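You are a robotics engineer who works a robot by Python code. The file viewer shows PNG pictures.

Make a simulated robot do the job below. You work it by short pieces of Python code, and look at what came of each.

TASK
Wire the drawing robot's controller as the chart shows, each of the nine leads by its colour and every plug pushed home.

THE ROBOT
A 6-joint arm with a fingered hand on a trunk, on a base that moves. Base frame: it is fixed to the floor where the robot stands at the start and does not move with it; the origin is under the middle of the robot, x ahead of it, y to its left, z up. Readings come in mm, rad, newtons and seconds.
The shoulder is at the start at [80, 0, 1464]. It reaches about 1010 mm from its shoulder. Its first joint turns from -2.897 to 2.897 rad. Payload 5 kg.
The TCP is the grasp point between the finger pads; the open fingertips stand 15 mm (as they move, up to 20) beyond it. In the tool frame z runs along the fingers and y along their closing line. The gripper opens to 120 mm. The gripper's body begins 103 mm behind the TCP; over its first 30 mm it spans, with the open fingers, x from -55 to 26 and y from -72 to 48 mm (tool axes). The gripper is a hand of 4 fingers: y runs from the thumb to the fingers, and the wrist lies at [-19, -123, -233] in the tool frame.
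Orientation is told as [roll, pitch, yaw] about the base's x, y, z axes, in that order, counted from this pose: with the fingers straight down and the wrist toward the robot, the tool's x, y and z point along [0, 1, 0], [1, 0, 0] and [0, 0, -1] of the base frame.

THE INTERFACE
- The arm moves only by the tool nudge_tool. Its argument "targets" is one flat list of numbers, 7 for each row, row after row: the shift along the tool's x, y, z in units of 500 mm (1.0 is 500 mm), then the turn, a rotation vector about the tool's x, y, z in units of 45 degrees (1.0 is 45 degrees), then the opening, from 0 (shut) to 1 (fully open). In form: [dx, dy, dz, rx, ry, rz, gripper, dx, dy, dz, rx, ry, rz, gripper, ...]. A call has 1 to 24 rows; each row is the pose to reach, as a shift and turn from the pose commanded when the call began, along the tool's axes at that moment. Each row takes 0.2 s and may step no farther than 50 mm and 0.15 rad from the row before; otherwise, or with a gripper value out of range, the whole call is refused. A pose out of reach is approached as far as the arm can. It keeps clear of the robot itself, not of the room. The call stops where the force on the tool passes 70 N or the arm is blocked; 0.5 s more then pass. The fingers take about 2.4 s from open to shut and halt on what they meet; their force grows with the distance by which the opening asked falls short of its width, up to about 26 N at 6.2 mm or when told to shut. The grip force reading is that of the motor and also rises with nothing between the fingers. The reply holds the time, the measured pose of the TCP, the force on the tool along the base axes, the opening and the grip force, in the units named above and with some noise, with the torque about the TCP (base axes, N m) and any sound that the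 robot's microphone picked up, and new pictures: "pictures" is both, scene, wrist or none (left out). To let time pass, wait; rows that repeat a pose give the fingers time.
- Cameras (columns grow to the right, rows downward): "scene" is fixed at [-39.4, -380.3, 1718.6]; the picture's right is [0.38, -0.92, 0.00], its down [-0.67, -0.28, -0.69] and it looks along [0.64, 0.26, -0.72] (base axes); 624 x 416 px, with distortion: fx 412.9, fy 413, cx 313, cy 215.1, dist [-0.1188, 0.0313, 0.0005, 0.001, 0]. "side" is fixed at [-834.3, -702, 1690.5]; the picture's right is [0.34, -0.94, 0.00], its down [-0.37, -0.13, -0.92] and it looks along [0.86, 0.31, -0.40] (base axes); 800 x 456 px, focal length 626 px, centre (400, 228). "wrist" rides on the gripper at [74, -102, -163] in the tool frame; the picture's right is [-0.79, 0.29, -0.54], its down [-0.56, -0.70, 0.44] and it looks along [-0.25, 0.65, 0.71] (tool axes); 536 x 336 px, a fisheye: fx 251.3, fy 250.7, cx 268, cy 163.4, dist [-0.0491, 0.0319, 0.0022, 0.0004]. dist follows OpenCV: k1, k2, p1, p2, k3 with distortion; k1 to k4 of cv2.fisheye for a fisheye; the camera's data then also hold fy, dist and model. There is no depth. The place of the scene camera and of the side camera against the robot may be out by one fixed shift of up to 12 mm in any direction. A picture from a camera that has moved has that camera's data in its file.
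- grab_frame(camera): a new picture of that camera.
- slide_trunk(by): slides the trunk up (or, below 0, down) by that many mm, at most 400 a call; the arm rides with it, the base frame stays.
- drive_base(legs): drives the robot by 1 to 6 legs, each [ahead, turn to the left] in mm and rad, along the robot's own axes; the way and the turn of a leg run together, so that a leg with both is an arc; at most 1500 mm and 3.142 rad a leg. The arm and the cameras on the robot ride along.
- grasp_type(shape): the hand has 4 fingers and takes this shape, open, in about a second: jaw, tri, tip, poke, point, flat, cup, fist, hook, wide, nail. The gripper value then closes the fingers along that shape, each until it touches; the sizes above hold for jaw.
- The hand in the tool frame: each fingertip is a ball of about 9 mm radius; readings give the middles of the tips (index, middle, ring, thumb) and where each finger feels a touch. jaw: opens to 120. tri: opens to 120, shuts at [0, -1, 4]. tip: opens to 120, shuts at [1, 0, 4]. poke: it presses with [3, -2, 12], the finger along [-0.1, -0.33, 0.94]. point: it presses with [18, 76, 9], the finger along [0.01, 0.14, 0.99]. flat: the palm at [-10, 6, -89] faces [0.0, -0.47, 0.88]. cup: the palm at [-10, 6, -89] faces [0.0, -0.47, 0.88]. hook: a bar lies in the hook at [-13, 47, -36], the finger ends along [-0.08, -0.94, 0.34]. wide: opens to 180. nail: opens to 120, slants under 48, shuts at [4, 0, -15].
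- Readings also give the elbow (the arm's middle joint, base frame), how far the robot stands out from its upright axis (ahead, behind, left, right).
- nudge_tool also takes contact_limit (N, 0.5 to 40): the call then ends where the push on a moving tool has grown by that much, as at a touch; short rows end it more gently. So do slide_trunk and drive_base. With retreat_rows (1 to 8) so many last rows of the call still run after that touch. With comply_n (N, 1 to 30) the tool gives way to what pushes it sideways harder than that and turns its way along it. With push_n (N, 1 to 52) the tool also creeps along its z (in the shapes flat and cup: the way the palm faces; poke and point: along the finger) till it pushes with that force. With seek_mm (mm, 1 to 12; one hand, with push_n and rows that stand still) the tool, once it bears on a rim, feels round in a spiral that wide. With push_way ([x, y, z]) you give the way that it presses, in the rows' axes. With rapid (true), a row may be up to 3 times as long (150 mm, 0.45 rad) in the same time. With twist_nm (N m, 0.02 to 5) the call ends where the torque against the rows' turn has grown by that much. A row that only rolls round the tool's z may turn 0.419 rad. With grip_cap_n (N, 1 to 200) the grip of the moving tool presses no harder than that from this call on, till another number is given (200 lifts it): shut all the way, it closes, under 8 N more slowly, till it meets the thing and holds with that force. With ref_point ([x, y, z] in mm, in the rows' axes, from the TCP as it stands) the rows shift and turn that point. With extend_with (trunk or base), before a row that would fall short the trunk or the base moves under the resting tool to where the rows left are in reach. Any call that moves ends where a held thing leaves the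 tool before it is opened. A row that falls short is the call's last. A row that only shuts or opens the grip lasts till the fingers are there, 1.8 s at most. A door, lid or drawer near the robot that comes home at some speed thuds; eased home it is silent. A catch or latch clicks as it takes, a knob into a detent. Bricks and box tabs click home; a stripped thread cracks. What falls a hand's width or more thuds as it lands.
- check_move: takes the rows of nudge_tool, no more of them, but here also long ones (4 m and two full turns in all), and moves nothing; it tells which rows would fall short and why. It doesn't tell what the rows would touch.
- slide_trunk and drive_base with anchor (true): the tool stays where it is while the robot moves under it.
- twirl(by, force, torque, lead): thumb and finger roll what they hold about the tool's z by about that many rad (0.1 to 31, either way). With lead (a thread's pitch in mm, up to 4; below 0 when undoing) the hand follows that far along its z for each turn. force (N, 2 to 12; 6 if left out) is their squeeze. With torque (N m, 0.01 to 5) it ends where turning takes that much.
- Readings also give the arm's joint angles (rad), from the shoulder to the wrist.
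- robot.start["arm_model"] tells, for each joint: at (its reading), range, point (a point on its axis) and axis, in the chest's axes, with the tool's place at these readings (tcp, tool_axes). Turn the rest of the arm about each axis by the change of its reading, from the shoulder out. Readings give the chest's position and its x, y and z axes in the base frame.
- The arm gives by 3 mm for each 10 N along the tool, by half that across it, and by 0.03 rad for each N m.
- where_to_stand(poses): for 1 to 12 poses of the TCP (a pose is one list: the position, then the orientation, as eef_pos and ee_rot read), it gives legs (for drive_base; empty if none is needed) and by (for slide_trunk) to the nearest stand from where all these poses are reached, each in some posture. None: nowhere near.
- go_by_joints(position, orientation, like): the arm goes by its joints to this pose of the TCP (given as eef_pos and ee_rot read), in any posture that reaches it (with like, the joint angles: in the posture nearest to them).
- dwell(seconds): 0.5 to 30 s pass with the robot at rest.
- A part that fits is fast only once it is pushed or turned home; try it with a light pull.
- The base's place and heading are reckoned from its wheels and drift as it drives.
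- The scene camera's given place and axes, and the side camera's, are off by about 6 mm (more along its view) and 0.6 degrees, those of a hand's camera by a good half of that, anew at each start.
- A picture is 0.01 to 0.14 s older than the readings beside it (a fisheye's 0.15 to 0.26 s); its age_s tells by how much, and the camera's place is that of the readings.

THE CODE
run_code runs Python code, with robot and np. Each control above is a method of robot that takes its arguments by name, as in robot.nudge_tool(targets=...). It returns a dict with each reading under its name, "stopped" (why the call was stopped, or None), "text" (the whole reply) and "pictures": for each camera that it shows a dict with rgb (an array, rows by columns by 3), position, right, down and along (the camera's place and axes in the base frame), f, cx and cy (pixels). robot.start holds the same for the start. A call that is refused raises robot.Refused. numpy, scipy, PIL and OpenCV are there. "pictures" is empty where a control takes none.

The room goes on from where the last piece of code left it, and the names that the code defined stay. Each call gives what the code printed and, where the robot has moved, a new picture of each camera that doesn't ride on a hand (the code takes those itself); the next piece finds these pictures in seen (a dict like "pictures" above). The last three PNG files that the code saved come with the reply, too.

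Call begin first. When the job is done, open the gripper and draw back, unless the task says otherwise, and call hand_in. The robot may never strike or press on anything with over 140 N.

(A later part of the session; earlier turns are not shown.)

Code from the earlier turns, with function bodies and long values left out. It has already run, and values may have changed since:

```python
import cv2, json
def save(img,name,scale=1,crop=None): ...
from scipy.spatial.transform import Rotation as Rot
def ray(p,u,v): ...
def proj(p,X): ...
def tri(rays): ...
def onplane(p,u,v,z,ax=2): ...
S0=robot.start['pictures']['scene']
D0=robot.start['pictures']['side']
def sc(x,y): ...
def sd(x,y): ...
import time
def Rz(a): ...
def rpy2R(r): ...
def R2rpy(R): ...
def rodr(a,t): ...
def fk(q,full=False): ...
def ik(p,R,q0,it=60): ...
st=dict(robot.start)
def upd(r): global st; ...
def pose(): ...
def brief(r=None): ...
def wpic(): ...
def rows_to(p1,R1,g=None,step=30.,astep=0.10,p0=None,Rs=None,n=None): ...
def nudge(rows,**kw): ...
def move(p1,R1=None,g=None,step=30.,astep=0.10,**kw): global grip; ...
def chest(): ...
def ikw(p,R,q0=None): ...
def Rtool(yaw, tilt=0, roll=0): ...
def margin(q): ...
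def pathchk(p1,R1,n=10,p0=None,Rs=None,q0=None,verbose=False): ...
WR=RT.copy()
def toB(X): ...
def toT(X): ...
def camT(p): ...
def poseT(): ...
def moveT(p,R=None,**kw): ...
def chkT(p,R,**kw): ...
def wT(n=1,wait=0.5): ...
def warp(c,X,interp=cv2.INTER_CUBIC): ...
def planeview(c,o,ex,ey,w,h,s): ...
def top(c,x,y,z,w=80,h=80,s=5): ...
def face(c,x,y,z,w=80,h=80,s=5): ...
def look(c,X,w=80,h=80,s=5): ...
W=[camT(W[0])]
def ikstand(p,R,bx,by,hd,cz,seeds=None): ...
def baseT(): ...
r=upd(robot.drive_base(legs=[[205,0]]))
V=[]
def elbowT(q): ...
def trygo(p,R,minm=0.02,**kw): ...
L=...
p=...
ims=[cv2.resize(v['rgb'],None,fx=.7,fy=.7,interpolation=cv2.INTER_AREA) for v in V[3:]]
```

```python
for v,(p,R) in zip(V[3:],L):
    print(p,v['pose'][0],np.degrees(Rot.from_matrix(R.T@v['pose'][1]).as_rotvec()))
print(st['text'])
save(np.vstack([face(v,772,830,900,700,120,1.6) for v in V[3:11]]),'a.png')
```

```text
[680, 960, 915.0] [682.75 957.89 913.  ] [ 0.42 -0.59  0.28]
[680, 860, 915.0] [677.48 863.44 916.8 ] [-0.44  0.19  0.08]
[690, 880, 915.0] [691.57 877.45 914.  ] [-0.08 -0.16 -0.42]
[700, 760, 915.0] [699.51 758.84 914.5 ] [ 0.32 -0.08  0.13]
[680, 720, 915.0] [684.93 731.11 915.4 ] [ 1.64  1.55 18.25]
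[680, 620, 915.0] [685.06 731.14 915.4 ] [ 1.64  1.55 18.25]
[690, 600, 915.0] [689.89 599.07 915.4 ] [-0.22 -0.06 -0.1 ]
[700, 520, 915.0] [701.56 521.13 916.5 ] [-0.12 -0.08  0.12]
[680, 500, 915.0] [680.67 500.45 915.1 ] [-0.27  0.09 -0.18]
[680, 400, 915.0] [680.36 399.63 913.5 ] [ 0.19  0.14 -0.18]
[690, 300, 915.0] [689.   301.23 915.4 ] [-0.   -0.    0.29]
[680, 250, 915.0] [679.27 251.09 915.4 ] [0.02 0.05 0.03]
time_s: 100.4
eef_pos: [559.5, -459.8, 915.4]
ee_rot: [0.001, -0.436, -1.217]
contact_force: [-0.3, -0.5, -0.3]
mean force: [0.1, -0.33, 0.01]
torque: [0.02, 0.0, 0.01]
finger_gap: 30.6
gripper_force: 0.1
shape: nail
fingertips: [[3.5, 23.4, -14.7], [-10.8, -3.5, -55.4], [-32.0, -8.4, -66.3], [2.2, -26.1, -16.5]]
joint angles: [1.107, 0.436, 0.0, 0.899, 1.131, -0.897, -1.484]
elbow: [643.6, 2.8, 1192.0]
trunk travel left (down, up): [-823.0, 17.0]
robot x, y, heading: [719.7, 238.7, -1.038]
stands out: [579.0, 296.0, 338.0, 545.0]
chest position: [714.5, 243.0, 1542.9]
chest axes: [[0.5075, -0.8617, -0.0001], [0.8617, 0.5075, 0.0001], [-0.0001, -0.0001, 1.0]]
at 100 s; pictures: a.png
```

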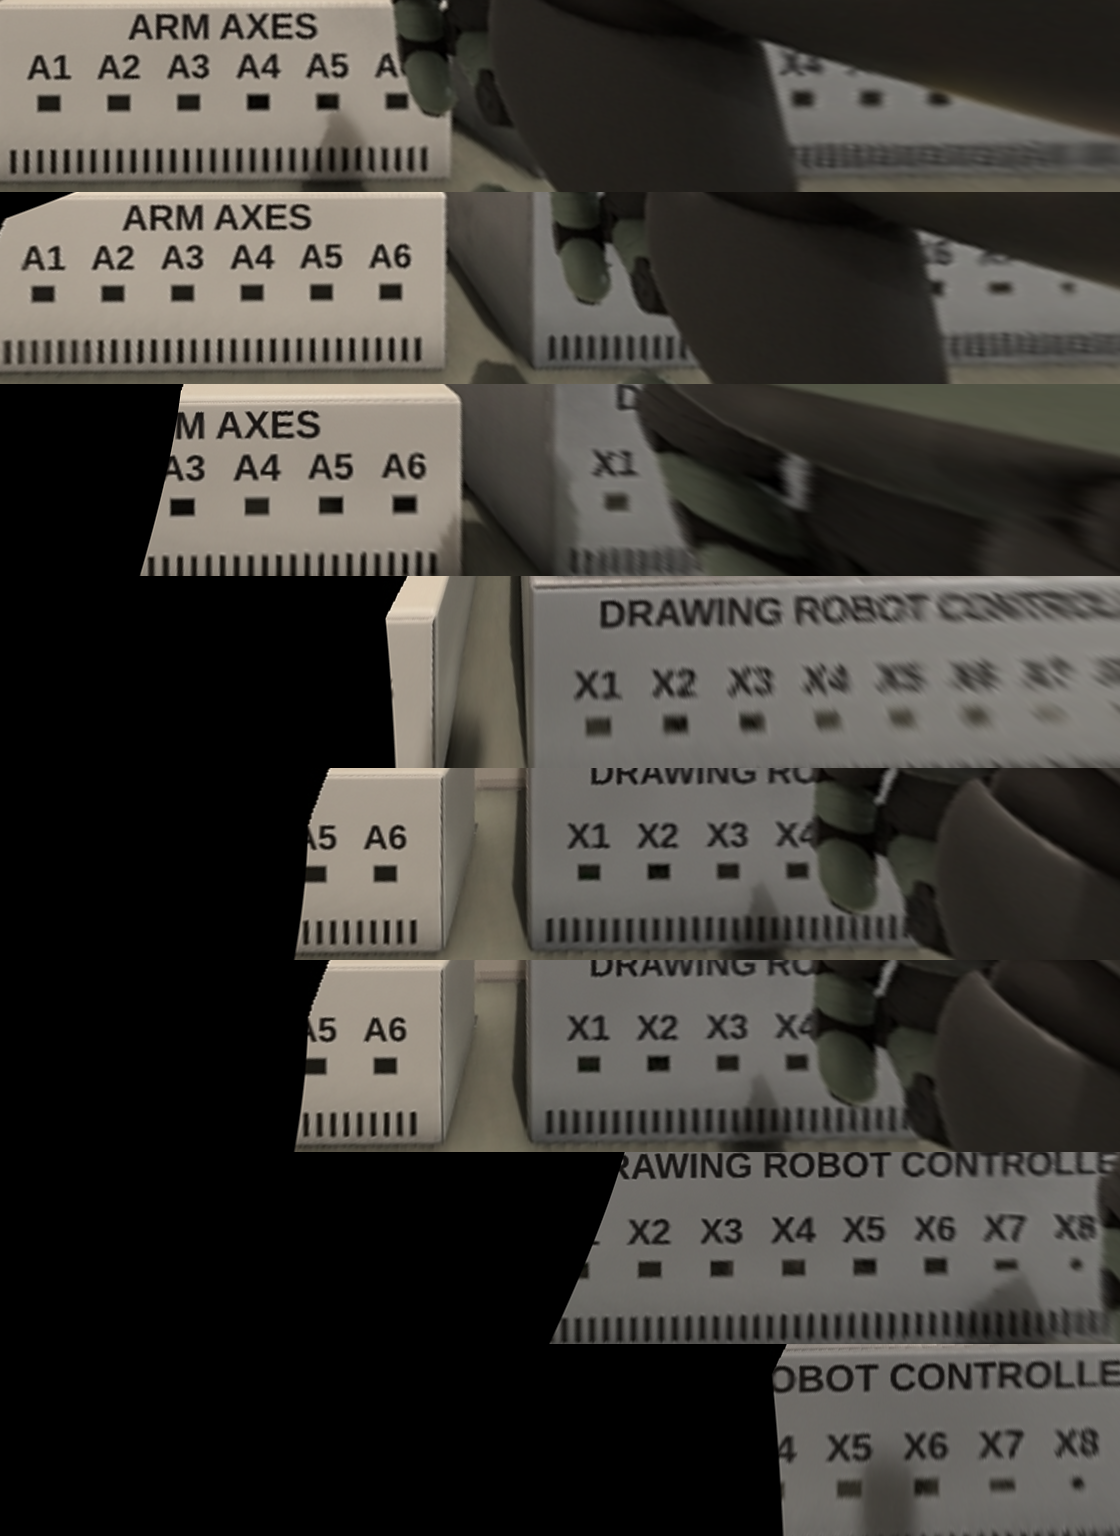

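```python
from scipy.optimize import least_squares
def fpt(v,px,py,row): return proj(v,np.array([772,830+350-px/1.6,900+60-(py-192*row)/1.6]))
X,res=tri([ray(V[6],*fpt(V[6],598,726,3)),ray(V[7],*fpt(V[7],589,872,4)),ray(V[5],*fpt(V[5],617,502,2))]);print(X,res)
X,res=tri([ray(V[4],*fpt(V[4],390,292,1)),ray(V[7],*fpt(V[7],386,874,4)),ray(V[5],*fpt(V[5],404,504,2))]);print(X,res)
X,res=tri([ray(V[9],*fpt(V[9],1076,1264,6)),ray(V[10],*fpt(V[10],1078,1484,7))]);print(X,res)
# hand mask from image statistics
stack=np.array([v['rgb'].astype(float) for v in V+W])
hm=np.zeros((336,536),np.uint8)
poly=np.array([(272,190),(282,150),(300,120),(330,97),(360,92),(430,120),(500,160),(536,145),(536,336),(470,336),(450,295),(410,275),(385,230),(340,280),(315,292),(270,290),(244,270),(250,225),(270,215),(295,225),(292,195)])
cv2.fillPoly(hm,[poly],1)
yy,xx=np.mgrid[:336,:536]; hm[np.hypot(xx-268,yy-163.4)>268]=1
HM=hm
save(np.vstack([face(v,778,330,900,520,120,1.6) for v in V[11:]]+[V[4]['rgb'][:,:].copy()[:, :].repeat(1,0)[:336,:536].__mul__((1-hm[...,None])).astype(np.uint8).repeat(2,1)[:,:832]]),'a.png')
```

```text
[759.4  814.72 902.53] [2.0, 1.3, 1.6]
[762.24 935.89 900.99] [1.9, 1.4, 1.2]
[761.16 522.19 902.41] [1.2, 1.2]
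at 100 s; pictures: a.png
```

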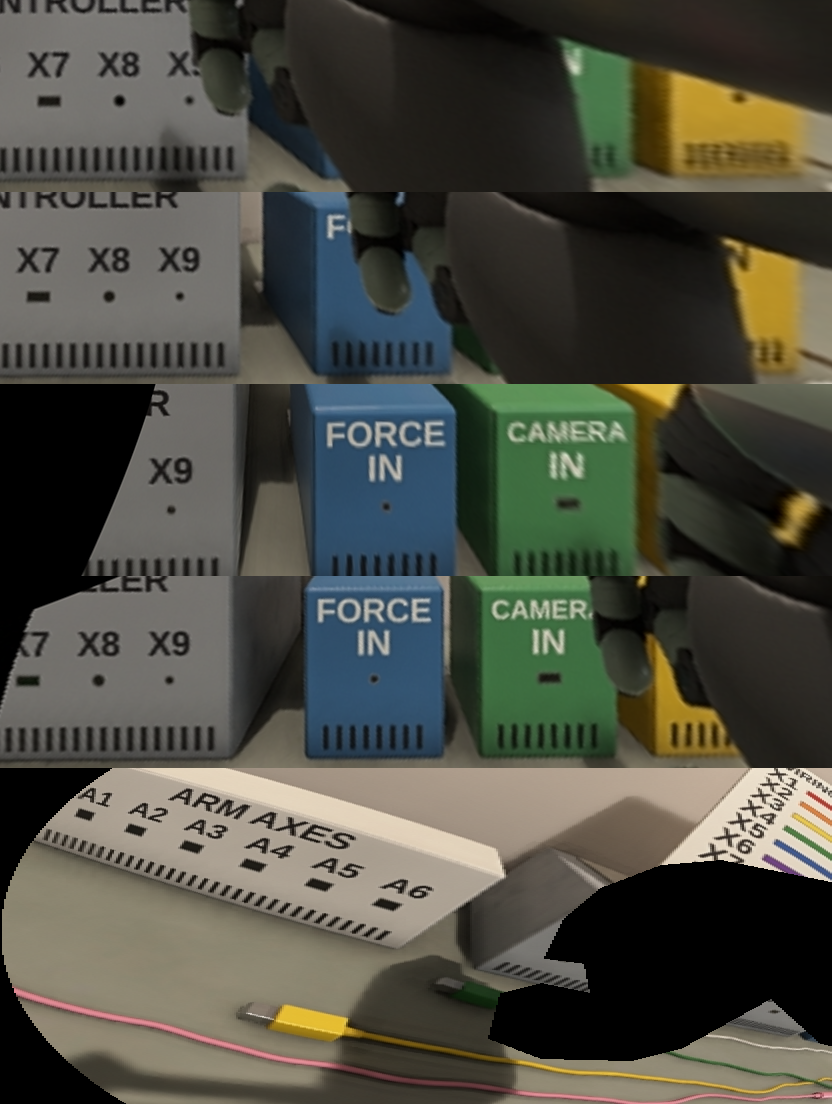

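```python
SK={}
for i in range(6): SK['A%d'%(i+1)]=np.array([762,936+42*(5-i),901.])
for i in range(9): SK['X%d'%(i+1)]=np.array([761,815-41.9*i,902.])
o,d=ray(V[14],*proj(V[14],np.array([778,330+260-374/1.6,960-(679-576)/1.6]))); SK['FORCE']=o+d*(761-o[0])/d[0]
o,d=ray(V[14],*proj(V[14],np.array([778,330+260-549/1.6,960-(678-576)/1.6]))); SK['CAMERA']=o+d*(761-o[0])/d[0]
print(SK['FORCE'],SK['CAMERA'])
def blob(v,P,w=26,h=20,s=5,dbg=None):
    corners=np.array([P+[0,a*w/2,b*h/2] for a in(-1,0,1) for b in(-1,0,1)]); uv=proj(v,corners)
    if (uv[:,0]<1).any() or (uv[:,0]>534).any() or (uv[:,1]<1).any() or (uv[:,1]>334).any(): return None
    if HM[uv[:,1].astype(int),uv[:,0].astype(int)].any(): return None
    dvec=P-v['position']; dist=np.linalg.norm(dvec)
    if dist>420 or dvec[0]/dist<0.2: return None
    im=face(v,*P,w,h,s).astype(float).max(2)
    g=cv2.GaussianBlur(im,(0,0),1.0)
    bg=np.median(np.r_[g[:,:5].ravel(),g[:,-5:].ravel(),g[-5:].ravel()])
    c=g[int(3*s):-int(3*s),int(5*s):-int(5*s)]; lo=np.percentile(c,1.5)
    if lo>0.72*bg: return None
    m=(g<(bg+lo)/2*1.0+0.1*(bg-lo)).astype(np.uint8)
    n,lab,stt,cen=cv2.connectedComponentsWithStats(m)
    best=None
    for k in range(1,n):
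        x,y,ww,hh,a=stt[k]
        if x==0 or y==0 or x+ww==m.shape[1] or y+hh==m.shape[0] or a<6*s*s: continue
        if best is None or a>stt[best][4]: best=k
    if best is None: return None
    cx,cy=cen[best]; Q=P+np.array([0,w/2-(cx+.5)/s,h/2-(cy+.5)/s])
    return proj(v,Q),Q,stt[best][2]/s,stt[best][3]/s,stt[best][4]/s/s
obs=[]
for i,v in enumerate(V):
    for k,P in SK.items():
        b=blob(v,P)
        if b: obs.append((i,k,b[0],b[2:]))
print(len(obs))
def corr(v,he):
    q=dict(v); R=np.array([v['right'],v['down'],v['along']]).T
    q['position']=v['position']+R@he[:3]; R2=R@Rot.from_rotvec(he[3:6]).as_matrix()
    q['right'],q['down'],q['along']=R2.T
    return q
def bundle(V,obs,he0=np.zeros(6),fix=False):
    names=sorted(set(o[1] for o in obs)); vs=sorted(set(o[0] for o in obs))
    def f(x):
        he=he0 if fix else x[:6]; Ps=dict(zip(names,x[6:6+3*len(names)].reshape(-1,3))); dv=x[6+3*len(names):].reshape(-1,6)
        Vc={i:corr(V[i],he+d) for i,d in zip(vs,dv)}
        r=[(proj(Vc[i],Ps[k])-uv)/0.3 for i,k,uv,_ in obs]
        return np.r_[np.ravel(r),(x[:6]-he0)/[3,3,3,.006,.006,.006],(dv/[.3,.3,.3,.001,.001,.001]).ravel(),[(Ps[k][0]-SK[k][0])/10 for k in names]]
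    x0=np.r_[he0,np.ravel([SK[k] for k in names]),np.zeros(6*len(vs))]
    s=least_squares(f,x0,loss='soft_l1',x_scale='jac'); cov=np.linalg.inv(s.jac.T@s.jac)
    return s,names,np.sqrt(np.diag(cov))
s,names,sd_=bundle(V,obs)
print('he',s.x[:3],np.degrees(s.x[3:6]),sd_[:3],np.degrees(sd_[3:6]))
print('rms px',np.sqrt(np.mean(s.fun[:2*len(obs)]**2))*.3)
for j,k in enumerate(names): print(k,s.x[6+3*j:9+3*j],sd_[6+3*j:9+3*j],sum(o[1]==k for o in obs),np.median([o[3] for o in obs if o[1]==k],0))
print(s.x[6+3*len(names):].reshape(-1,6)*[1,1,1,1e3,1e3,1e3])
```

```text
[761.   355.89 904.19] [761.   254.1  904.77]
74
he [-2.52 -0.47 -4.1 ] [-0.22 -0.1   0.09] [0.68 0.68 0.48] [0.13 0.12 0.08]
rms px 0.08027668205661856
A1 [ 760.37 1150.16  900.36] [0.8  0.73 0.73] 3 [ 14.    10.   133.72]
A2 [ 760.6  1108.19  900.38] [0.76 0.62 0.7 ] 3 [ 13.8   10.   132.48]
A3 [ 760.79 1066.19  900.47] [0.64 0.54 0.62] 4 [ 13.8  10.  132.5]
A4 [ 761.01 1024.26  900.44] [0.58 0.48 0.6 ] 5 [ 13.8    9.8  132.72]
A5 [761.16 982.18 900.51] [0.56 0.46 0.59] 5 [ 13.8   10.   130.36]
A6 [761.42 940.15 900.53] [0.52 0.44 0.54] 6 [ 13.8   9.9 132.9]
CAMERA [766.14 254.01 899.78] [1.03 0.8  0.92] 2 [13.1   5.9  68.72]
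FORCE [765.12 359.79 900.15] [0.87 0.49 0.85] 2 [ 4.6   4.4  16.42]
X1 [761.81 818.05 900.66] [0.63 0.44 0.59] 4 [ 13.2    9.4  120.58]
X2 [762.29 775.99 900.54] [0.54 0.43 0.55] 6 [ 13.4    9.4  118.84]
X3 [762.49 733.99 900.56] [0.51 0.43 0.57] 5 [ 13.4   9.4 119.2]
X4 [762.44 691.79 900.82] [0.56 0.45 0.68] 3 [ 13.4   9.6 120.8]
X5 [762.6  649.94 900.84] [0.43 0.4  0.6 ] 6 [ 13.3    9.3  117.14]
X6 [762.92 608.21 900.78] [0.42 0.4  0.61] 6 [ 13.3    9.4  115.68]
X7 [763.29 566.03 900.6 ] [0.46 0.4  0.63] 5 [13.4   6.2  76.92]
X8 [763.56 524.05 900.54] [0.45 0.4  0.6 ] 5 [ 6.6   6.6  33.96]
X9 [764.   482.2  900.28] [0.47 0.41 0.63] 4 [ 4.9   4.8  17.78]
[[ 0.04 -0.08  0.02  0.07  0.11  0.45]
 [ 0.3   0.27  0.25 -1.42  2.36  0.04]
 [-0.13  0.02 -0.   -0.09 -0.38 -0.03]
 [ 0.03 -0.5  -0.01  1.01  0.07  0.21]
 [ 0.01  0.13 -0.05 -0.2  -0.09 -0.26]
 [ 0.06 -0.21  0.12  0.38  0.22  0.16]
 [-0.08 -0.14 -0.02  0.49 -0.28 -0.05]
 [-0.04  0.06 -0.05 -0.06 -0.15 -0.18]
 [ 0.04  0.08 -0.08 -0.19 -0.   -0.04]
 [-0.05 -0.02 -0.29  0.   -0.25  0.05]
 [-0.09  0.13 -0.05 -0.36 -0.27 -0.05]
 [-0.94  0.19 -0.13 -0.29 -2.37 -0.48]
 [ 0.22 -0.16  0.16  0.25  0.96  0.3 ]
 [ 0.1   0.08  0.16 -0.13  0.43 -0.13]
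 [-0.01 -0.05 -0.07  0.19 -0.17  0.05]]
at 100 s; pictures: none, as the robot has not moved
```

```python
HE=s.x[:6].copy()
for j,k in enumerate(names): SK[k]=s.x[6+3*j:9+3*j].copy()
Vraw=list(V); V=[corr(v,HE) for v in Vraw]
_wT=wT
def wT(n=1,wait=0.5):
    v=_wT(n,wait); q=corr(v,HE); q['raw']=v; return q
def perr(p,R):
    pc,Rc=poseT(); return np.linalg.norm(pc-p),np.degrees(np.linalg.norm(Rot.from_matrix(Rc.T@R).as_rotvec()))
def trygo(p,R,fine=0,**kw):
    p=np.array(p,float); k=chkT(p,R); e,w=elbowT(k[0])
    if k[1]>1 or e[2]<950 or w[1]>1190: print('SKIP',p,k,e,w); return False
    moveT(p,R,**kw)
    if st['stopped']: return False
    a,b=perr(p,R)
    if a>6 or b>2: print('SHORT',a,b,[l for l in st['text'].split('\n') if 'short' in l or 'row' in l]); return False
    for i in range(fine):
        upd(robot.dwell(seconds=0.5)); a,b=perr(p,R)
        if a<0.35 and b<0.25: break
        moveT(p,R)
    return True
trygo([600,400,1000.],Rtool(-30))
trygo([450,330,1150.],Rtool(0,0,0))
trygo([400,250,1330.],Rtool(0,35,-20)) or trygo([400,250,1230.],Rtool(0,25,-20))
def tips(): return np.array(st['fingertips'])
ims=[];ims2=[]
S0T=camT(S0);D0T=camT(D0)
def fixed(name):
    p=robot.grab_frame(camera=name)['pictures'][name]; return camT(p)
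for sh in('nail','tip','tri'):
    upd(robot.grasp_type(shape=sh)); grip=0.14; nudge([[0]*6+[grip]]*3); upd(robot.dwell(seconds=0.5)); print(sh,st['finger_gap'],st['fingertips'])
    c=fixed('scene'); p,R=poseT(); ims.append(look(c,p+R@[-11,-30,-60]+np.array([11,-25,0]),260,260,1.8)); ims2.append(wT()['rgb'][60:336,120:420])
save(np.hstack(ims),'a.png'); save(np.hstack(ims2),'b.png',1.5)
save(np.hstack([look(V[i],[638,953,852],70,70,5) for i in (2,4,5)]),'c.png')
```

```text
SKIP [ 450.  330. 1150.] (array([ 1.35,  0.34,  0.  ,  2.01,  0.73, -2.01, -0.9 ]), np.float64(20.1), 0.0, np.float64(0.09)) [ 267.9   572.76 1171.74] [ 326.87  310.42 1383.2 ]
SKIP [ 400.  250. 1330.] (array([ 1.62,  0.8 ,  0.  ,  1.44,  1.41, -2.01, -0.35]), np.float64(58.8), 0.0, np.float64(0.14)) [ 215.79  422.5  1285.75] [ 202.53  131.46 1465.01]
SKIP [ 400.  250. 1230.] (array([ 1.62,  0.64,  0.  ,  1.48,  1.24, -2.01, -0.68]), np.float64(28.1), 0.0, np.float64(0.13)) [ 218.1   467.36 1238.5 ] [ 204.29  157.3  1382.35]
nail 17.0 [[4.8, 17.1, -14.3], [-10.8, -3.5, -55.4], [-33.1, -7.4, -65.0], [2.9, -19.0, -17.3]]
tip 15.9 [[2.1, 17.3, 5.1], [-11.8, -3.8, -55.8], [-33.4, -7.6, -65.2], [0.3, -18.5, 4.0]]
tri 16.2 [[11.1, 16.6, 5.1], [-10.9, 16.8, 5.1], [-33.4, -7.6, -65.2], [0.1, -18.8, 4.3]]
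at 116 s; pictures: scene, side, a.png, b.png, c.png
```

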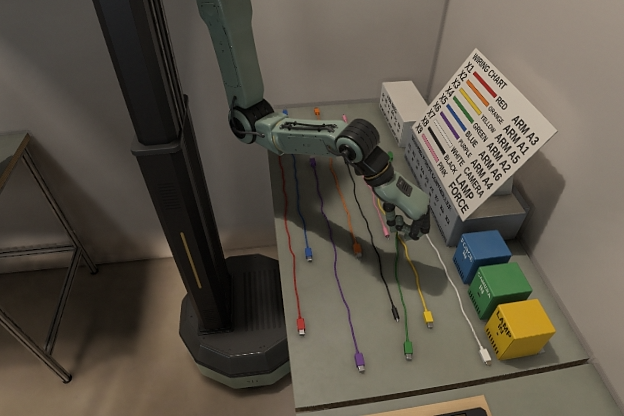

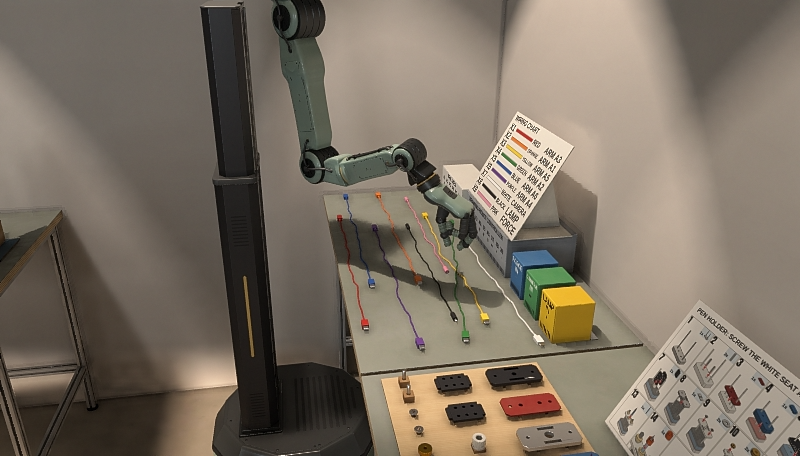

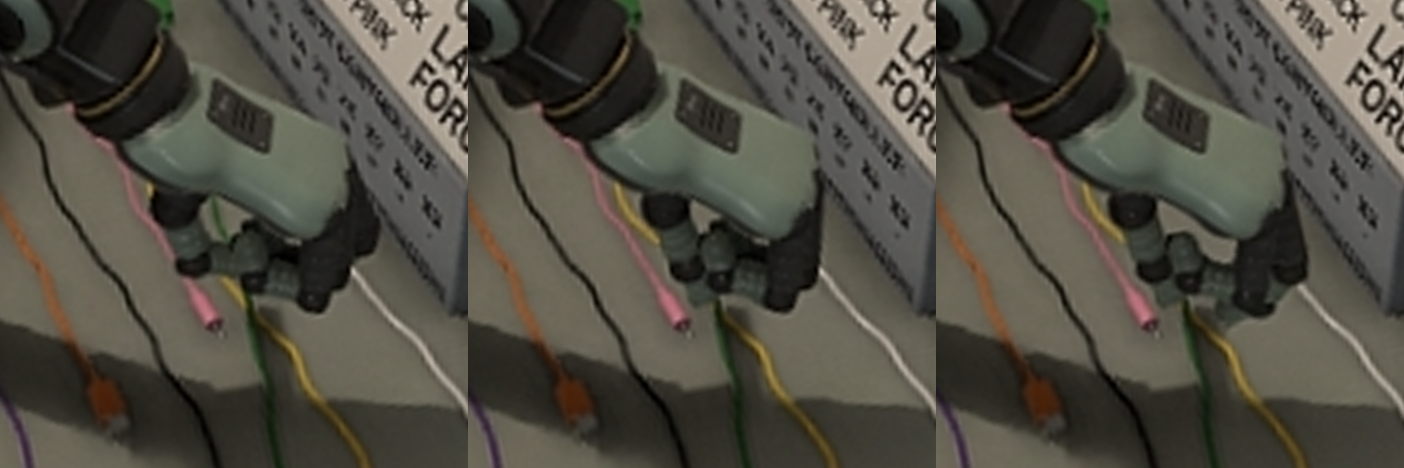

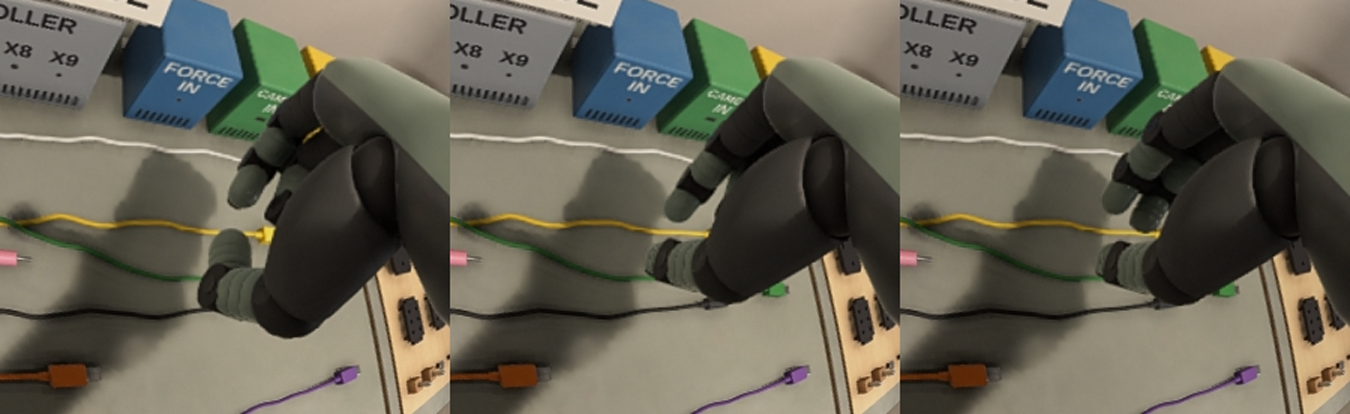

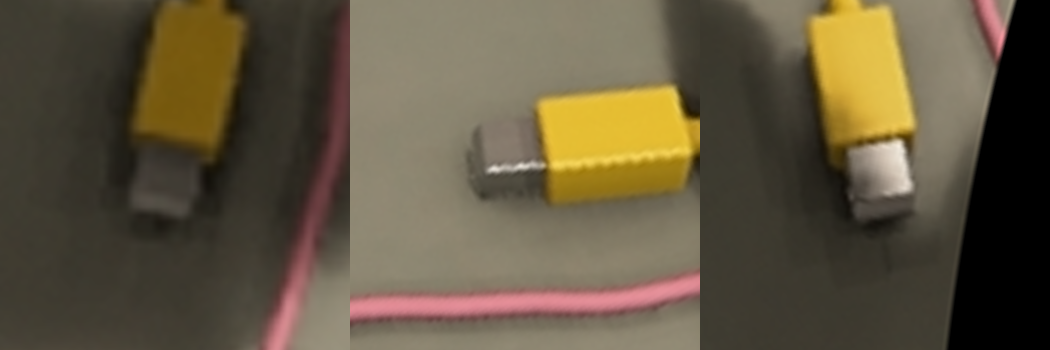

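```python
def pixrays(c,U,Vv):
    xd=(U-c['cx'])/c['f']; yd=(Vv-c['cy'])/c.get('fy',c['f']); m=c.get('model')
    if m=='fisheye':
        td=np.hypot(xd,yd)+1e-9; k=c['dist']; t=td.copy()
        for i in range(6):
            t2=t*t; t-=(t*(1+k[0]*t2+k[1]*t2**2+k[2]*t2**3+k[3]*t2**4)-td)/(1+3*k[0]*t2+5*k[1]*t2**2+7*k[2]*t2**3+9*k[3]*t2**4)
        sn=np.sin(t)/td; d=np.stack([xd*sn,yd*sn,np.cos(t)],-1)
    else:
        if m=='radial':
            K=np.array([[c['f'],0,c['cx']],[0,c['fy'],c['cy']],[0,0,1.]])
            o=cv2.undistortPoints(np.stack([U,Vv],-1).reshape(-1,1,2),K,np.array(c['dist'])).reshape(U.shape+(2,)); xd,yd=o[...,0],o[...,1]
        d=np.stack([xd,yd,np.ones_like(xd)],-1); d/=np.linalg.norm(d,axis=-1,keepdims=True)
    return d@np.array([c['right'],c['down'],c['along']])
# plug frame: origin at the shoulder (front of body), x toward the nose, z up. prims: ('b',x0,x1,w,h) or ('c',x0,x1,r)
def cast(prims,o,D):
    T=np.full(len(D),np.inf,np.float32); ID=np.full(len(D),-1); N=np.zeros((len(D),3),np.float32)
    inv=1/np.where(np.abs(D)<1e-9,1e-9,D)
    for i,p in enumerate(prims):
        if p[0]=='b':
            lo=np.array([p[1],-p[3]/2,-p[4]/2],np.float32);hi=np.array([p[2],p[3]/2,p[4]/2],np.float32)
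            a=(lo-o)*inv;b=(hi-o)*inv; tn=np.minimum(a,b); t0=tn.max(1); t1=np.maximum(a,b).min(1)
            h=np.nonzero((t0<t1)&(t0<T))[0]; ax=tn[h].argmax(1); n=np.zeros((len(h),3),np.float32); n[np.arange(len(h)),ax]=-np.sign(D[h,ax])
        else:
            A=D[:,1]**2+D[:,2]**2; B=o[1]*D[:,1]+o[2]*D[:,2]; C=o[1]**2+o[2]**2-p[3]**2; q=B*B-A*C; sq=np.sqrt(np.maximum(q,0))
            ta=(-B-sq)/A; tb=(-B+sq)/A; a=(p[1]-o[0])*inv[:,0]; b=(p[2]-o[0])*inv[:,0]; xa=np.minimum(a,b)
            t0=np.maximum(ta,xa); t1=np.minimum(tb,np.maximum(a,b))
            h=np.nonzero((q>0)&(t0<t1)&(t0<T))[0]; n=(o+D[h]*t0[h,None])/p[3]; n[:,0]=0; cap=xa[h]>ta[h]; n[cap]=0; n[cap,0]=-np.sign(D[h,0][cap])
        T[h]=t0[h]; ID[h]=i; N[h]=n
    return ID,N
def corners(prims):
    out=[]
    for p in prims:
        w,h=(p[3],p[4]) if p[0]=='b' else (2*p[3],2*p[3])
        out+=[[x,a*w/2,b*h/2] for x in p[1:3] for a in(-1,1) for b in(-1,1)]
    return np.array(out)
class Obs:
    def __init__(s,c,prims,P,R,mask=None,ss=3,pad=8,sig=0.6):
        uv=proj(c,corners(prims)@R.T+P); H,Wd=c['rgb'].shape[:2]
        x0,y0=np.maximum(np.floor(uv.min(0)).astype(int)-pad,0); x1,y1=np.minimum(np.ceil(uv.max(0)).astype(int)+pad,[Wd,H])
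        s.c=c;s.ss=ss;s.sig=sig;s.box=(x0,y0,x1,y1); s.I=c['rgb'][y0:y1,x0:x1].astype(np.float32); s.h,s.w=s.I.shape[:2]
        U,Vv=np.meshgrid(x0+(np.arange(s.w*ss)+.5)/ss-.5,y0+(np.arange(s.h*ss)+.5)/ss-.5)
        rg=np.random.RandomState(0); U=U+(rg.rand(*U.shape)-.5)/ss; Vv=Vv+(rg.rand(*U.shape)-.5)/ss
        s.D=pixrays(c,U,Vv).reshape(-1,3).astype(np.float32); s.ok=np.ones((s.h,s.w),bool) if mask is None else ~mask[y0:y1,x0:x1].astype(bool)
    def basis(s,prims,P,R):
        ID,N=cast(prims,((s.c['position']-P)@R).astype(np.float32),s.D@R.astype(np.float32)); B=[]
        for i in range(len(prims)):
            m=(ID==i).astype(np.float32); b=np.concatenate([m[:,None],N*m[:,None]],1).reshape(s.h*s.ss,s.w*s.ss,4)
            B.append(cv2.GaussianBlur(cv2.resize(b,(s.w,s.h),interpolation=cv2.INTER_AREA),(0,0),s.sig))
        B=np.concatenate(B,2); return B,B[...,0::4].sum(2)
    def setup(s,prims,P,R,band=3,gap=1):
        B,a=s.basis(prims,P,R); ins=(a>0.1).astype(np.uint8)
        k=lambda r:cv2.getStructuringElement(cv2.MORPH_ELLIPSE,(2*r+1,2*r+1))
        out=((1-cv2.dilate(ins,k(gap)))*s.ok).astype(np.float32)
        num=cv2.GaussianBlur(s.I*out[...,None],(0,0),1.5)+1e-3*cv2.GaussianBlur(s.I*out[...,None],(0,0),8); den=cv2.GaussianBlur(out,(0,0),1.5)+1e-3*cv2.GaussianBlur(out,(0,0),8)
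        s.bg=num/(den[...,None]+1e-12); s.sel=(cv2.dilate(ins,k(band))>0)&s.ok
        s.wt=np.ones(s.sel.sum(),np.float32)
        for it in range(2):
            Bm=B[s.sel]; y=(s.I-s.bg*(1-a[...,None]))[s.sel]; Bw=Bm*s.wt[:,None]**2
            s.coef=np.linalg.solve(Bw.T@Bm+1e-2*np.eye(Bm.shape[1]),Bw.T@y); r=np.linalg.norm(Bm@s.coef-y,axis=1); s.wt=1/np.sqrt(1+(r/45)**2)**.5
        s.rms=float(np.sqrt(np.mean(r**2)))
    def res(s,prims,P,R):
        B,a=s.basis(prims,P,R); return ((B[s.sel]@s.coef+(s.bg*(1-a[...,None])-s.I)[s.sel])*s.wt[:,None]).ravel()
def fitplug(views,model,x0,steps,prior=None,masks=None,iters=10,ss=3):
    x=np.array(x0,float); steps=np.array(steps,float); O=[Obs(c,*model(x),mask=None if masks is None else masks[i],ss=ss,pad=12) for i,c in enumerate(views)]
    pr=np.full(len(x),1e3) if prior is None else np.array(prior,float)
    for it in range(iters):
        for o in O: o.setup(*model(x),gap=3 if it<iters//2 else 1,band=4 if it<iters//2 else 3)
        f=lambda z:np.concatenate([o.res(*model(z)) for o in O])/40
        r=f(x); J=np.stack([(f(x+np.eye(len(x))[i]*steps[i])-f(x-np.eye(len(x))[i]*steps[i]))/(2*steps[i]) for i in range(len(x))],1)
        H=J.T@J+np.diag(1/pr**2); dx=-np.linalg.solve(H,J.T@r+(x-x0)/pr**2)
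        if it<iters-2: dx*=1.5
        m=np.abs(dx/steps).max()
        x+=dx*min(1,5/max(m,1e-9))
    return x,np.sqrt(np.diag(np.linalg.inv(H))),[round(o.rms,1) for o in O]
def overlay(c,prims,P,R,w=70,s=5,ctr=None,marks=(),both=False):
    X=P+R@[-8,0,0] if ctr is None else np.array(ctr,float)
    d=X-c['position']; d/=np.linalg.norm(d); ex=np.cross(d,[0,0,1.]) if abs(d[2])<.99 else np.array([0,-1.,0]); ex/=np.linalg.norm(ex); ey=np.cross(d,ex)
    im=planeview(c,X,ex,ey,w,w,s).copy(); raw=im.copy()
    i,j=np.meshgrid((np.arange(int(w*s))+.5)/s-w/2,(np.arange(int(w*s))+.5)/s-w/2)
    D=(X+i[...,None]*ex+j[...,None]*ey-c['position']).reshape(-1,3); D/=np.linalg.norm(D,axis=1,keepdims=True)
    ID,N=cast(prims,(c['position']-P)@R,D@R); ID=ID.reshape(i.shape); N=N.reshape(i.shape+(3,))
    e=np.zeros(i.shape,bool); e[1:]|=(ID[1:]!=ID[:-1])|(np.abs(N[1:]-N[:-1]).sum(2)>0.9); e[:,1:]|=(ID[:,1:]!=ID[:,:-1])|(np.abs(N[:,1:]-N[:,:-1]).sum(2)>0.9)
    im[e]=(0,255,255)
    for Q in marks:
        v=np.array(Q)-c['position']; v=c['position']+v*((X-c['position'])@d)/(v@d)-X
        cv2.drawMarker(im,(int((v@ex+w/2)*s),int((v@ey+w/2)*s)),(255,0,0),cv2.MARKER_CROSS,8,1)
    return np.hstack([raw,im]) if both else im
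def Rp(yaw,pitch=0,roll=0): return Rot.from_euler('ZYX',[yaw,-pitch,roll],degrees=True).as_matrix()
def mB(x): return [('b',-x[4],0,x[5],x[6]),('b',0,x[7],x[8],x[9]),('c',-x[4]-9,-x[4],3.0)],x[:3],Rp(x[3])
vs=[V[2],V[4],V[5],V[1]]
X,_=tri([ray(V[4],*proj(V[4],[638,953,852])),ray(V[5],*proj(V[5],[638,953,852]))])
t0=time.time()
x,sd_,rms=fitplug(vs,mB,[638,964,852,90,28,17,12,12,12,8],[.4,.4,.4,1.5]+[.4]*6,masks=[HM]*4,iters=16)
print(x,sd_,rms,time.time()-t0)
save(np.hstack([overlay(v,*mB(x)) for v in vs]),'a.png')
```

```text
[636.64 956.88 847.08  91.21  14.43  11.5    1.58   7.06   8.76   5.08] [0.08 0.11 0.15 0.39 0.16 0.12 0.29 0.23 0.26 0.38] [19.9, 36.4, 47.5, 18.2] 27.726682662963867
at 116 s; pictures: a.png
```

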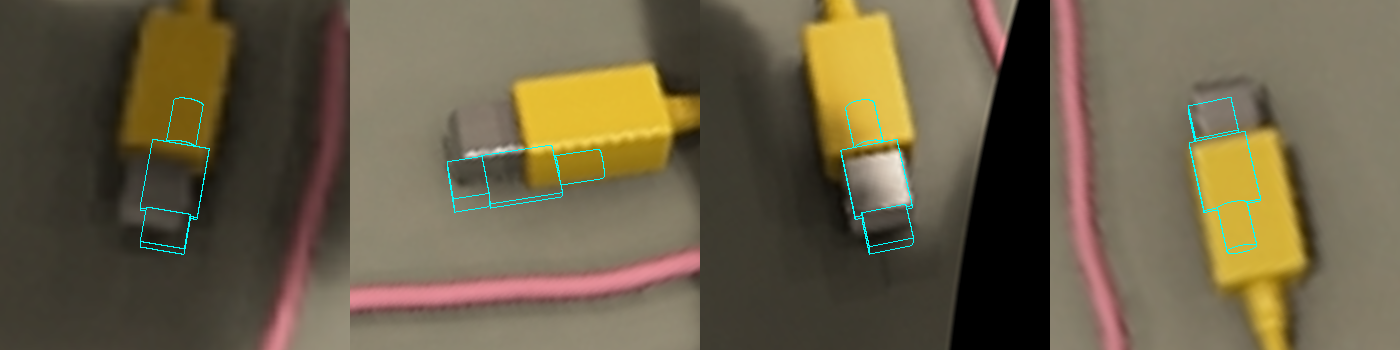

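```python
t0=time.time()
x,sd_,rms=fitplug(vs,mB,[640,948,852,91,28,17,12,12,12,8],[.4,.4,.4,1.5]+[.4]*6,prior=[3,3,3,5,1,1,1,1,1,1],masks=[HM]*4,iters=12,ss=2)
print(x,sd_,rms,time.time()-t0)
save(np.hstack([overlay(v,*mB(x)) for v in vs]),'a.png')
```

```text
[637.8  950.05 859.05  91.23  27.71  16.83  12.48  11.45  11.64   7.36] [0.03 0.04 0.07 0.1  0.07 0.04 0.13 0.1  0.09 0.23] [14.3, 19.6, 37.1, 21.0] 9.386321067810059
at 116 s; pictures: a.png
```

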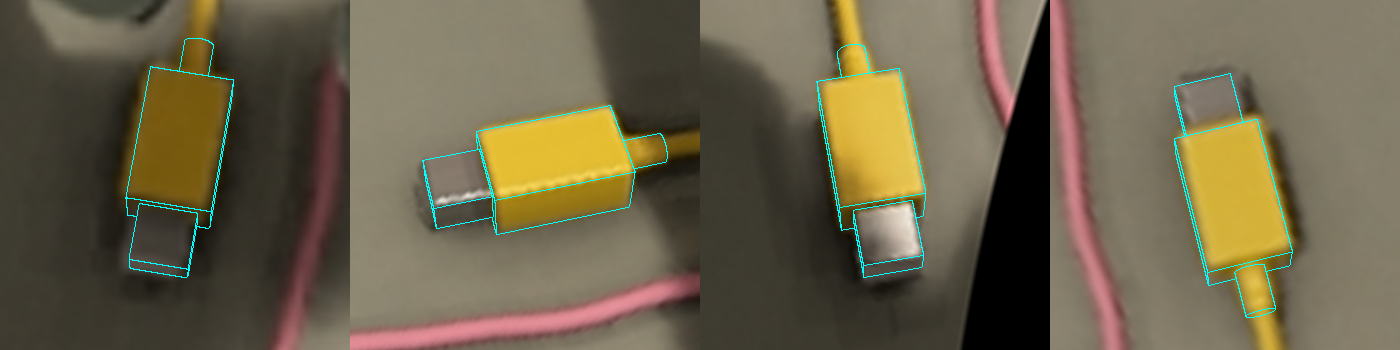

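```python
upd(robot.grasp_type(shape='tip')); grip=0.27; nudge([[0]*6+[grip]]*3)
ZT=852.5
TV=[]
for p,R in (([500,250,990.],Rtool(-20,0,20)),([500,500,990.],Rtool(-20,0,20)),([500,750,990.],Rtool(-20,0,20)),([500,980,990.],Rtool(-20,0,20)),([600,1050,930.],Rtool(-10,0,0))):
    if trygo(p,R): TV.append(wT(2))
def handmask(v):
    m=HM.copy(); cv2.circle(m,(258,232),26,1,-1); cv2.circle(m,(270,200),24,1,-1); return m
def mosaic(views,z=None,s=1.2,x0=280,x1=800,y0=60,y1=1280,grid=True):
    z=ZT+4 if z is None else z
    Y,X=np.meshgrid(y1-(np.arange(int((y1-y0)*s))+.5)/s,x1-(np.arange(int((x1-x0)*s))+.5)/s); P=np.stack([X,Y,np.full_like(X,z)],-1)
    best=np.full(X.shape,1e9); out=np.zeros(X.shape+(3,),np.uint8)
    for v in views:
        uv=proj(v,P).astype(np.float32); bad=cv2.remap(handmask(v) if v.get('model')=='fisheye' else np.zeros(v['rgb'].shape[:2],np.uint8),uv[...,0],uv[...,1],cv2.INTER_NEAREST,borderValue=1)>0
        d=np.linalg.norm(P-v['position'],axis=-1); d=d*d/abs(v['position'][2]-z); d[bad]=2e9; im=cv2.remap(v['rgb'],uv[...,0],uv[...,1],cv2.INTER_CUBIC); k=d<best; out[k]=im[k]; best[k]=d[k]
    if grid:
        for y in range(int(np.ceil(y0/100)*100),y1,100):
            cv2.line(out,(int((y1-y)*s),0),(int((y1-y)*s),8),(0,255,255),1); cv2.putText(out,str(y),(int((y1-y)*s)-14,20),0,.4,(0,255,255),1)
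        for x in range(int(np.ceil(x0/100)*100),x1,100):
            cv2.putText(out,str(x),(0,int((x1-x)*s)+4),0,.4,(0,255,255),1)
            for y in range(int(np.ceil(y0/100)*100),y1,100): cv2.drawMarker(out,(int((y1-y)*s),int((x1-x)*s)),(0,255,255),cv2.MARKER_CROSS,5,1)
    return out
save(mosaic(TV[:4]),'a.png'); save(TV[-1]['rgb'],'b.png',2)
```

```text
SHORT 95.42716741723514 0.27890397657869226 ["out of reach, approached as far as the arm can: row 6 (row 6: the arm would meet the robot's body; short by 13.0 mm and 0.0 rad)"]
SHORT 325.5966240678398 0.13585889571866097 ["out of reach, approached as far as the arm can: row 1 (row 1: the arm would meet the robot's body; short by 31.0 mm and 0.0 rad)"]
SHORT 412.2451530603922 22.215303295472264 ["out of reach, approached as far as the arm can: row 1 (row 1: the arm would meet the robot's body; short by 30.0 mm and 0.035 rad)"]
at 126 s; pictures: scene, side, a.png, b.png
```

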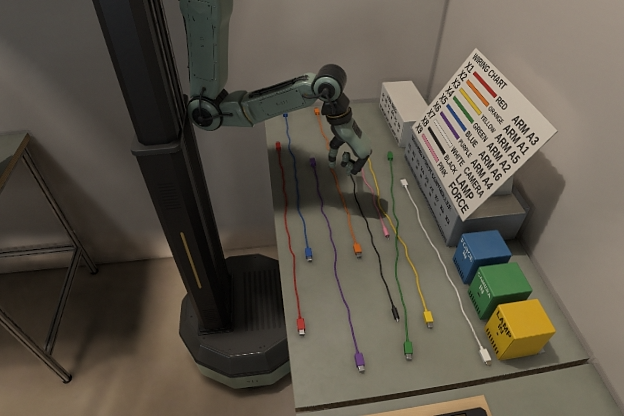

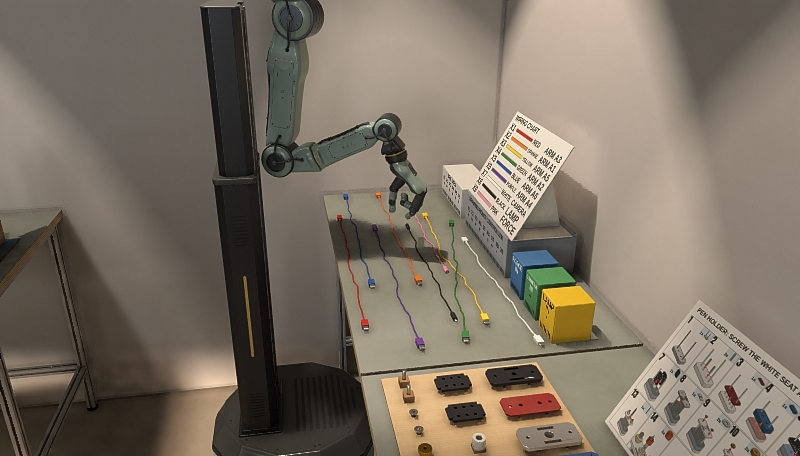

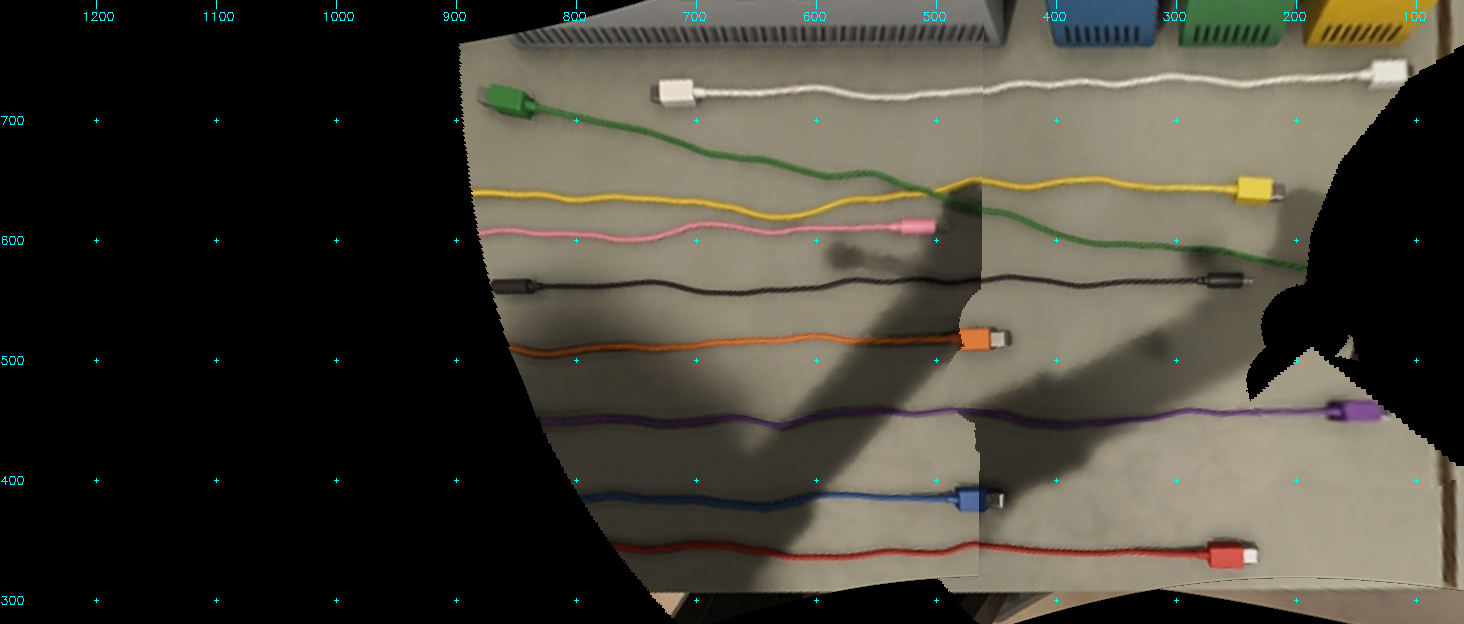

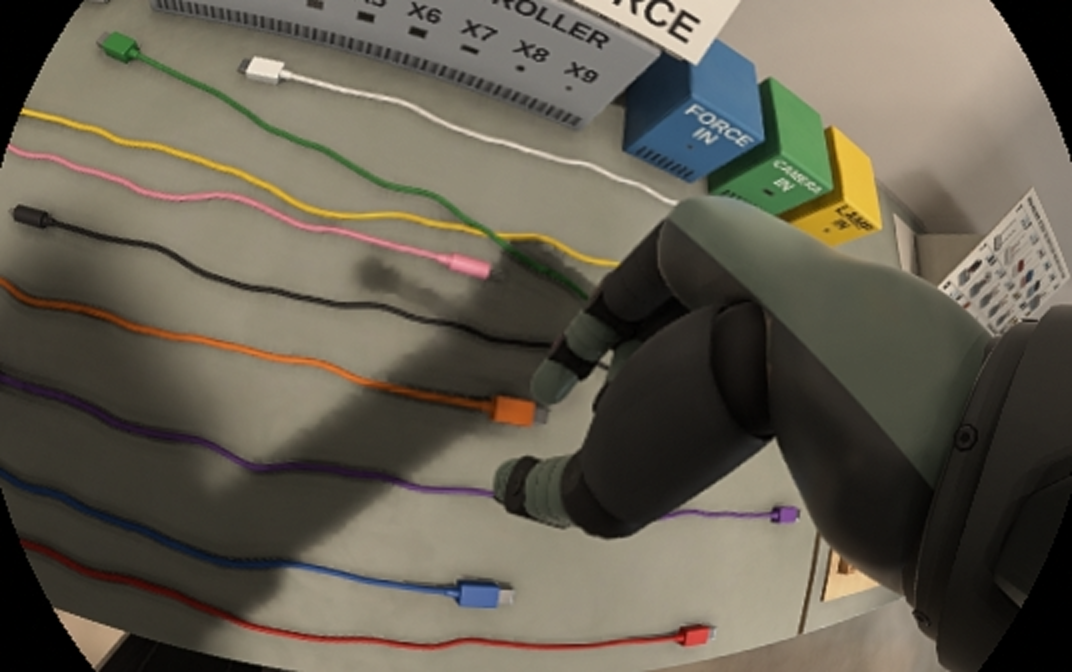

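```python
print(st['joint angles'], chest()[1].T@(np.array(st['elbow'])-chest()[0]), V[7]['pose'][0])
def rcheck(p,R):
    rows=rows_to(toB(p),WR@R,n=6); t=robot.check_move(targets=[float(x) for r in rows for x in r])['text']
    return t.split('\n')[0]
def trygo(p,R,fine=0,wmax=1190,**kw):
    p=np.array(p,float); k=chkT(p,R); e,w=elbowT(k[0])
    if k[1]>1 or e[2]<950 or w[1]>wmax: print('SKIP',p,k,e,w); return False
    if np.linalg.norm(p-poseT()[0])>30 or perr(p,R)[1]>8:
        t=rcheck(p,R)
        if 'would fall short' in t: print('NO',p,t[:260]); return False
    moveT(p,R,**kw)
    if st['stopped']: return False
    a,b=perr(p,R)
    if a>6 or b>2: print('SHORT',a,b,[l for l in st['text'].split('\n') if 'short' in l or 'row' in l]); return False
    for i in range(fine):
        upd(robot.dwell(seconds=0.5)); a,b=perr(p,R)
        if a<0.35 and b<0.25: break
        moveT(p,R)
    return True
print(rcheck(np.array([620,650,1000.]),Rtool(-20,0,20)))
for p,R in (([620,650,1000.],Rtool(-20,0,20)),([620,780,1000.],Rtool(-20,0,20)),([600,1000,990.],Rtool(-20,0,20)),([480,1080,970.],Rtool(0,0,20)),([620,1080,930.],Rtool(0,0,0))):
    if trygo(p,R): TV.append(wT(2))
save(mosaic(TV[:-1]),'a.png'); save(TV[-1]['rgb'],'b.png',2)
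```

```text
[0.384, -0.283, 0.0, 2.295, 0.01, -1.714, -0.03] [   8.46   28.42 -402.7 ] [684.93 731.11 915.4 ]
every row is in reach
at 137 s; pictures: scene, side, a.png, b.png
```

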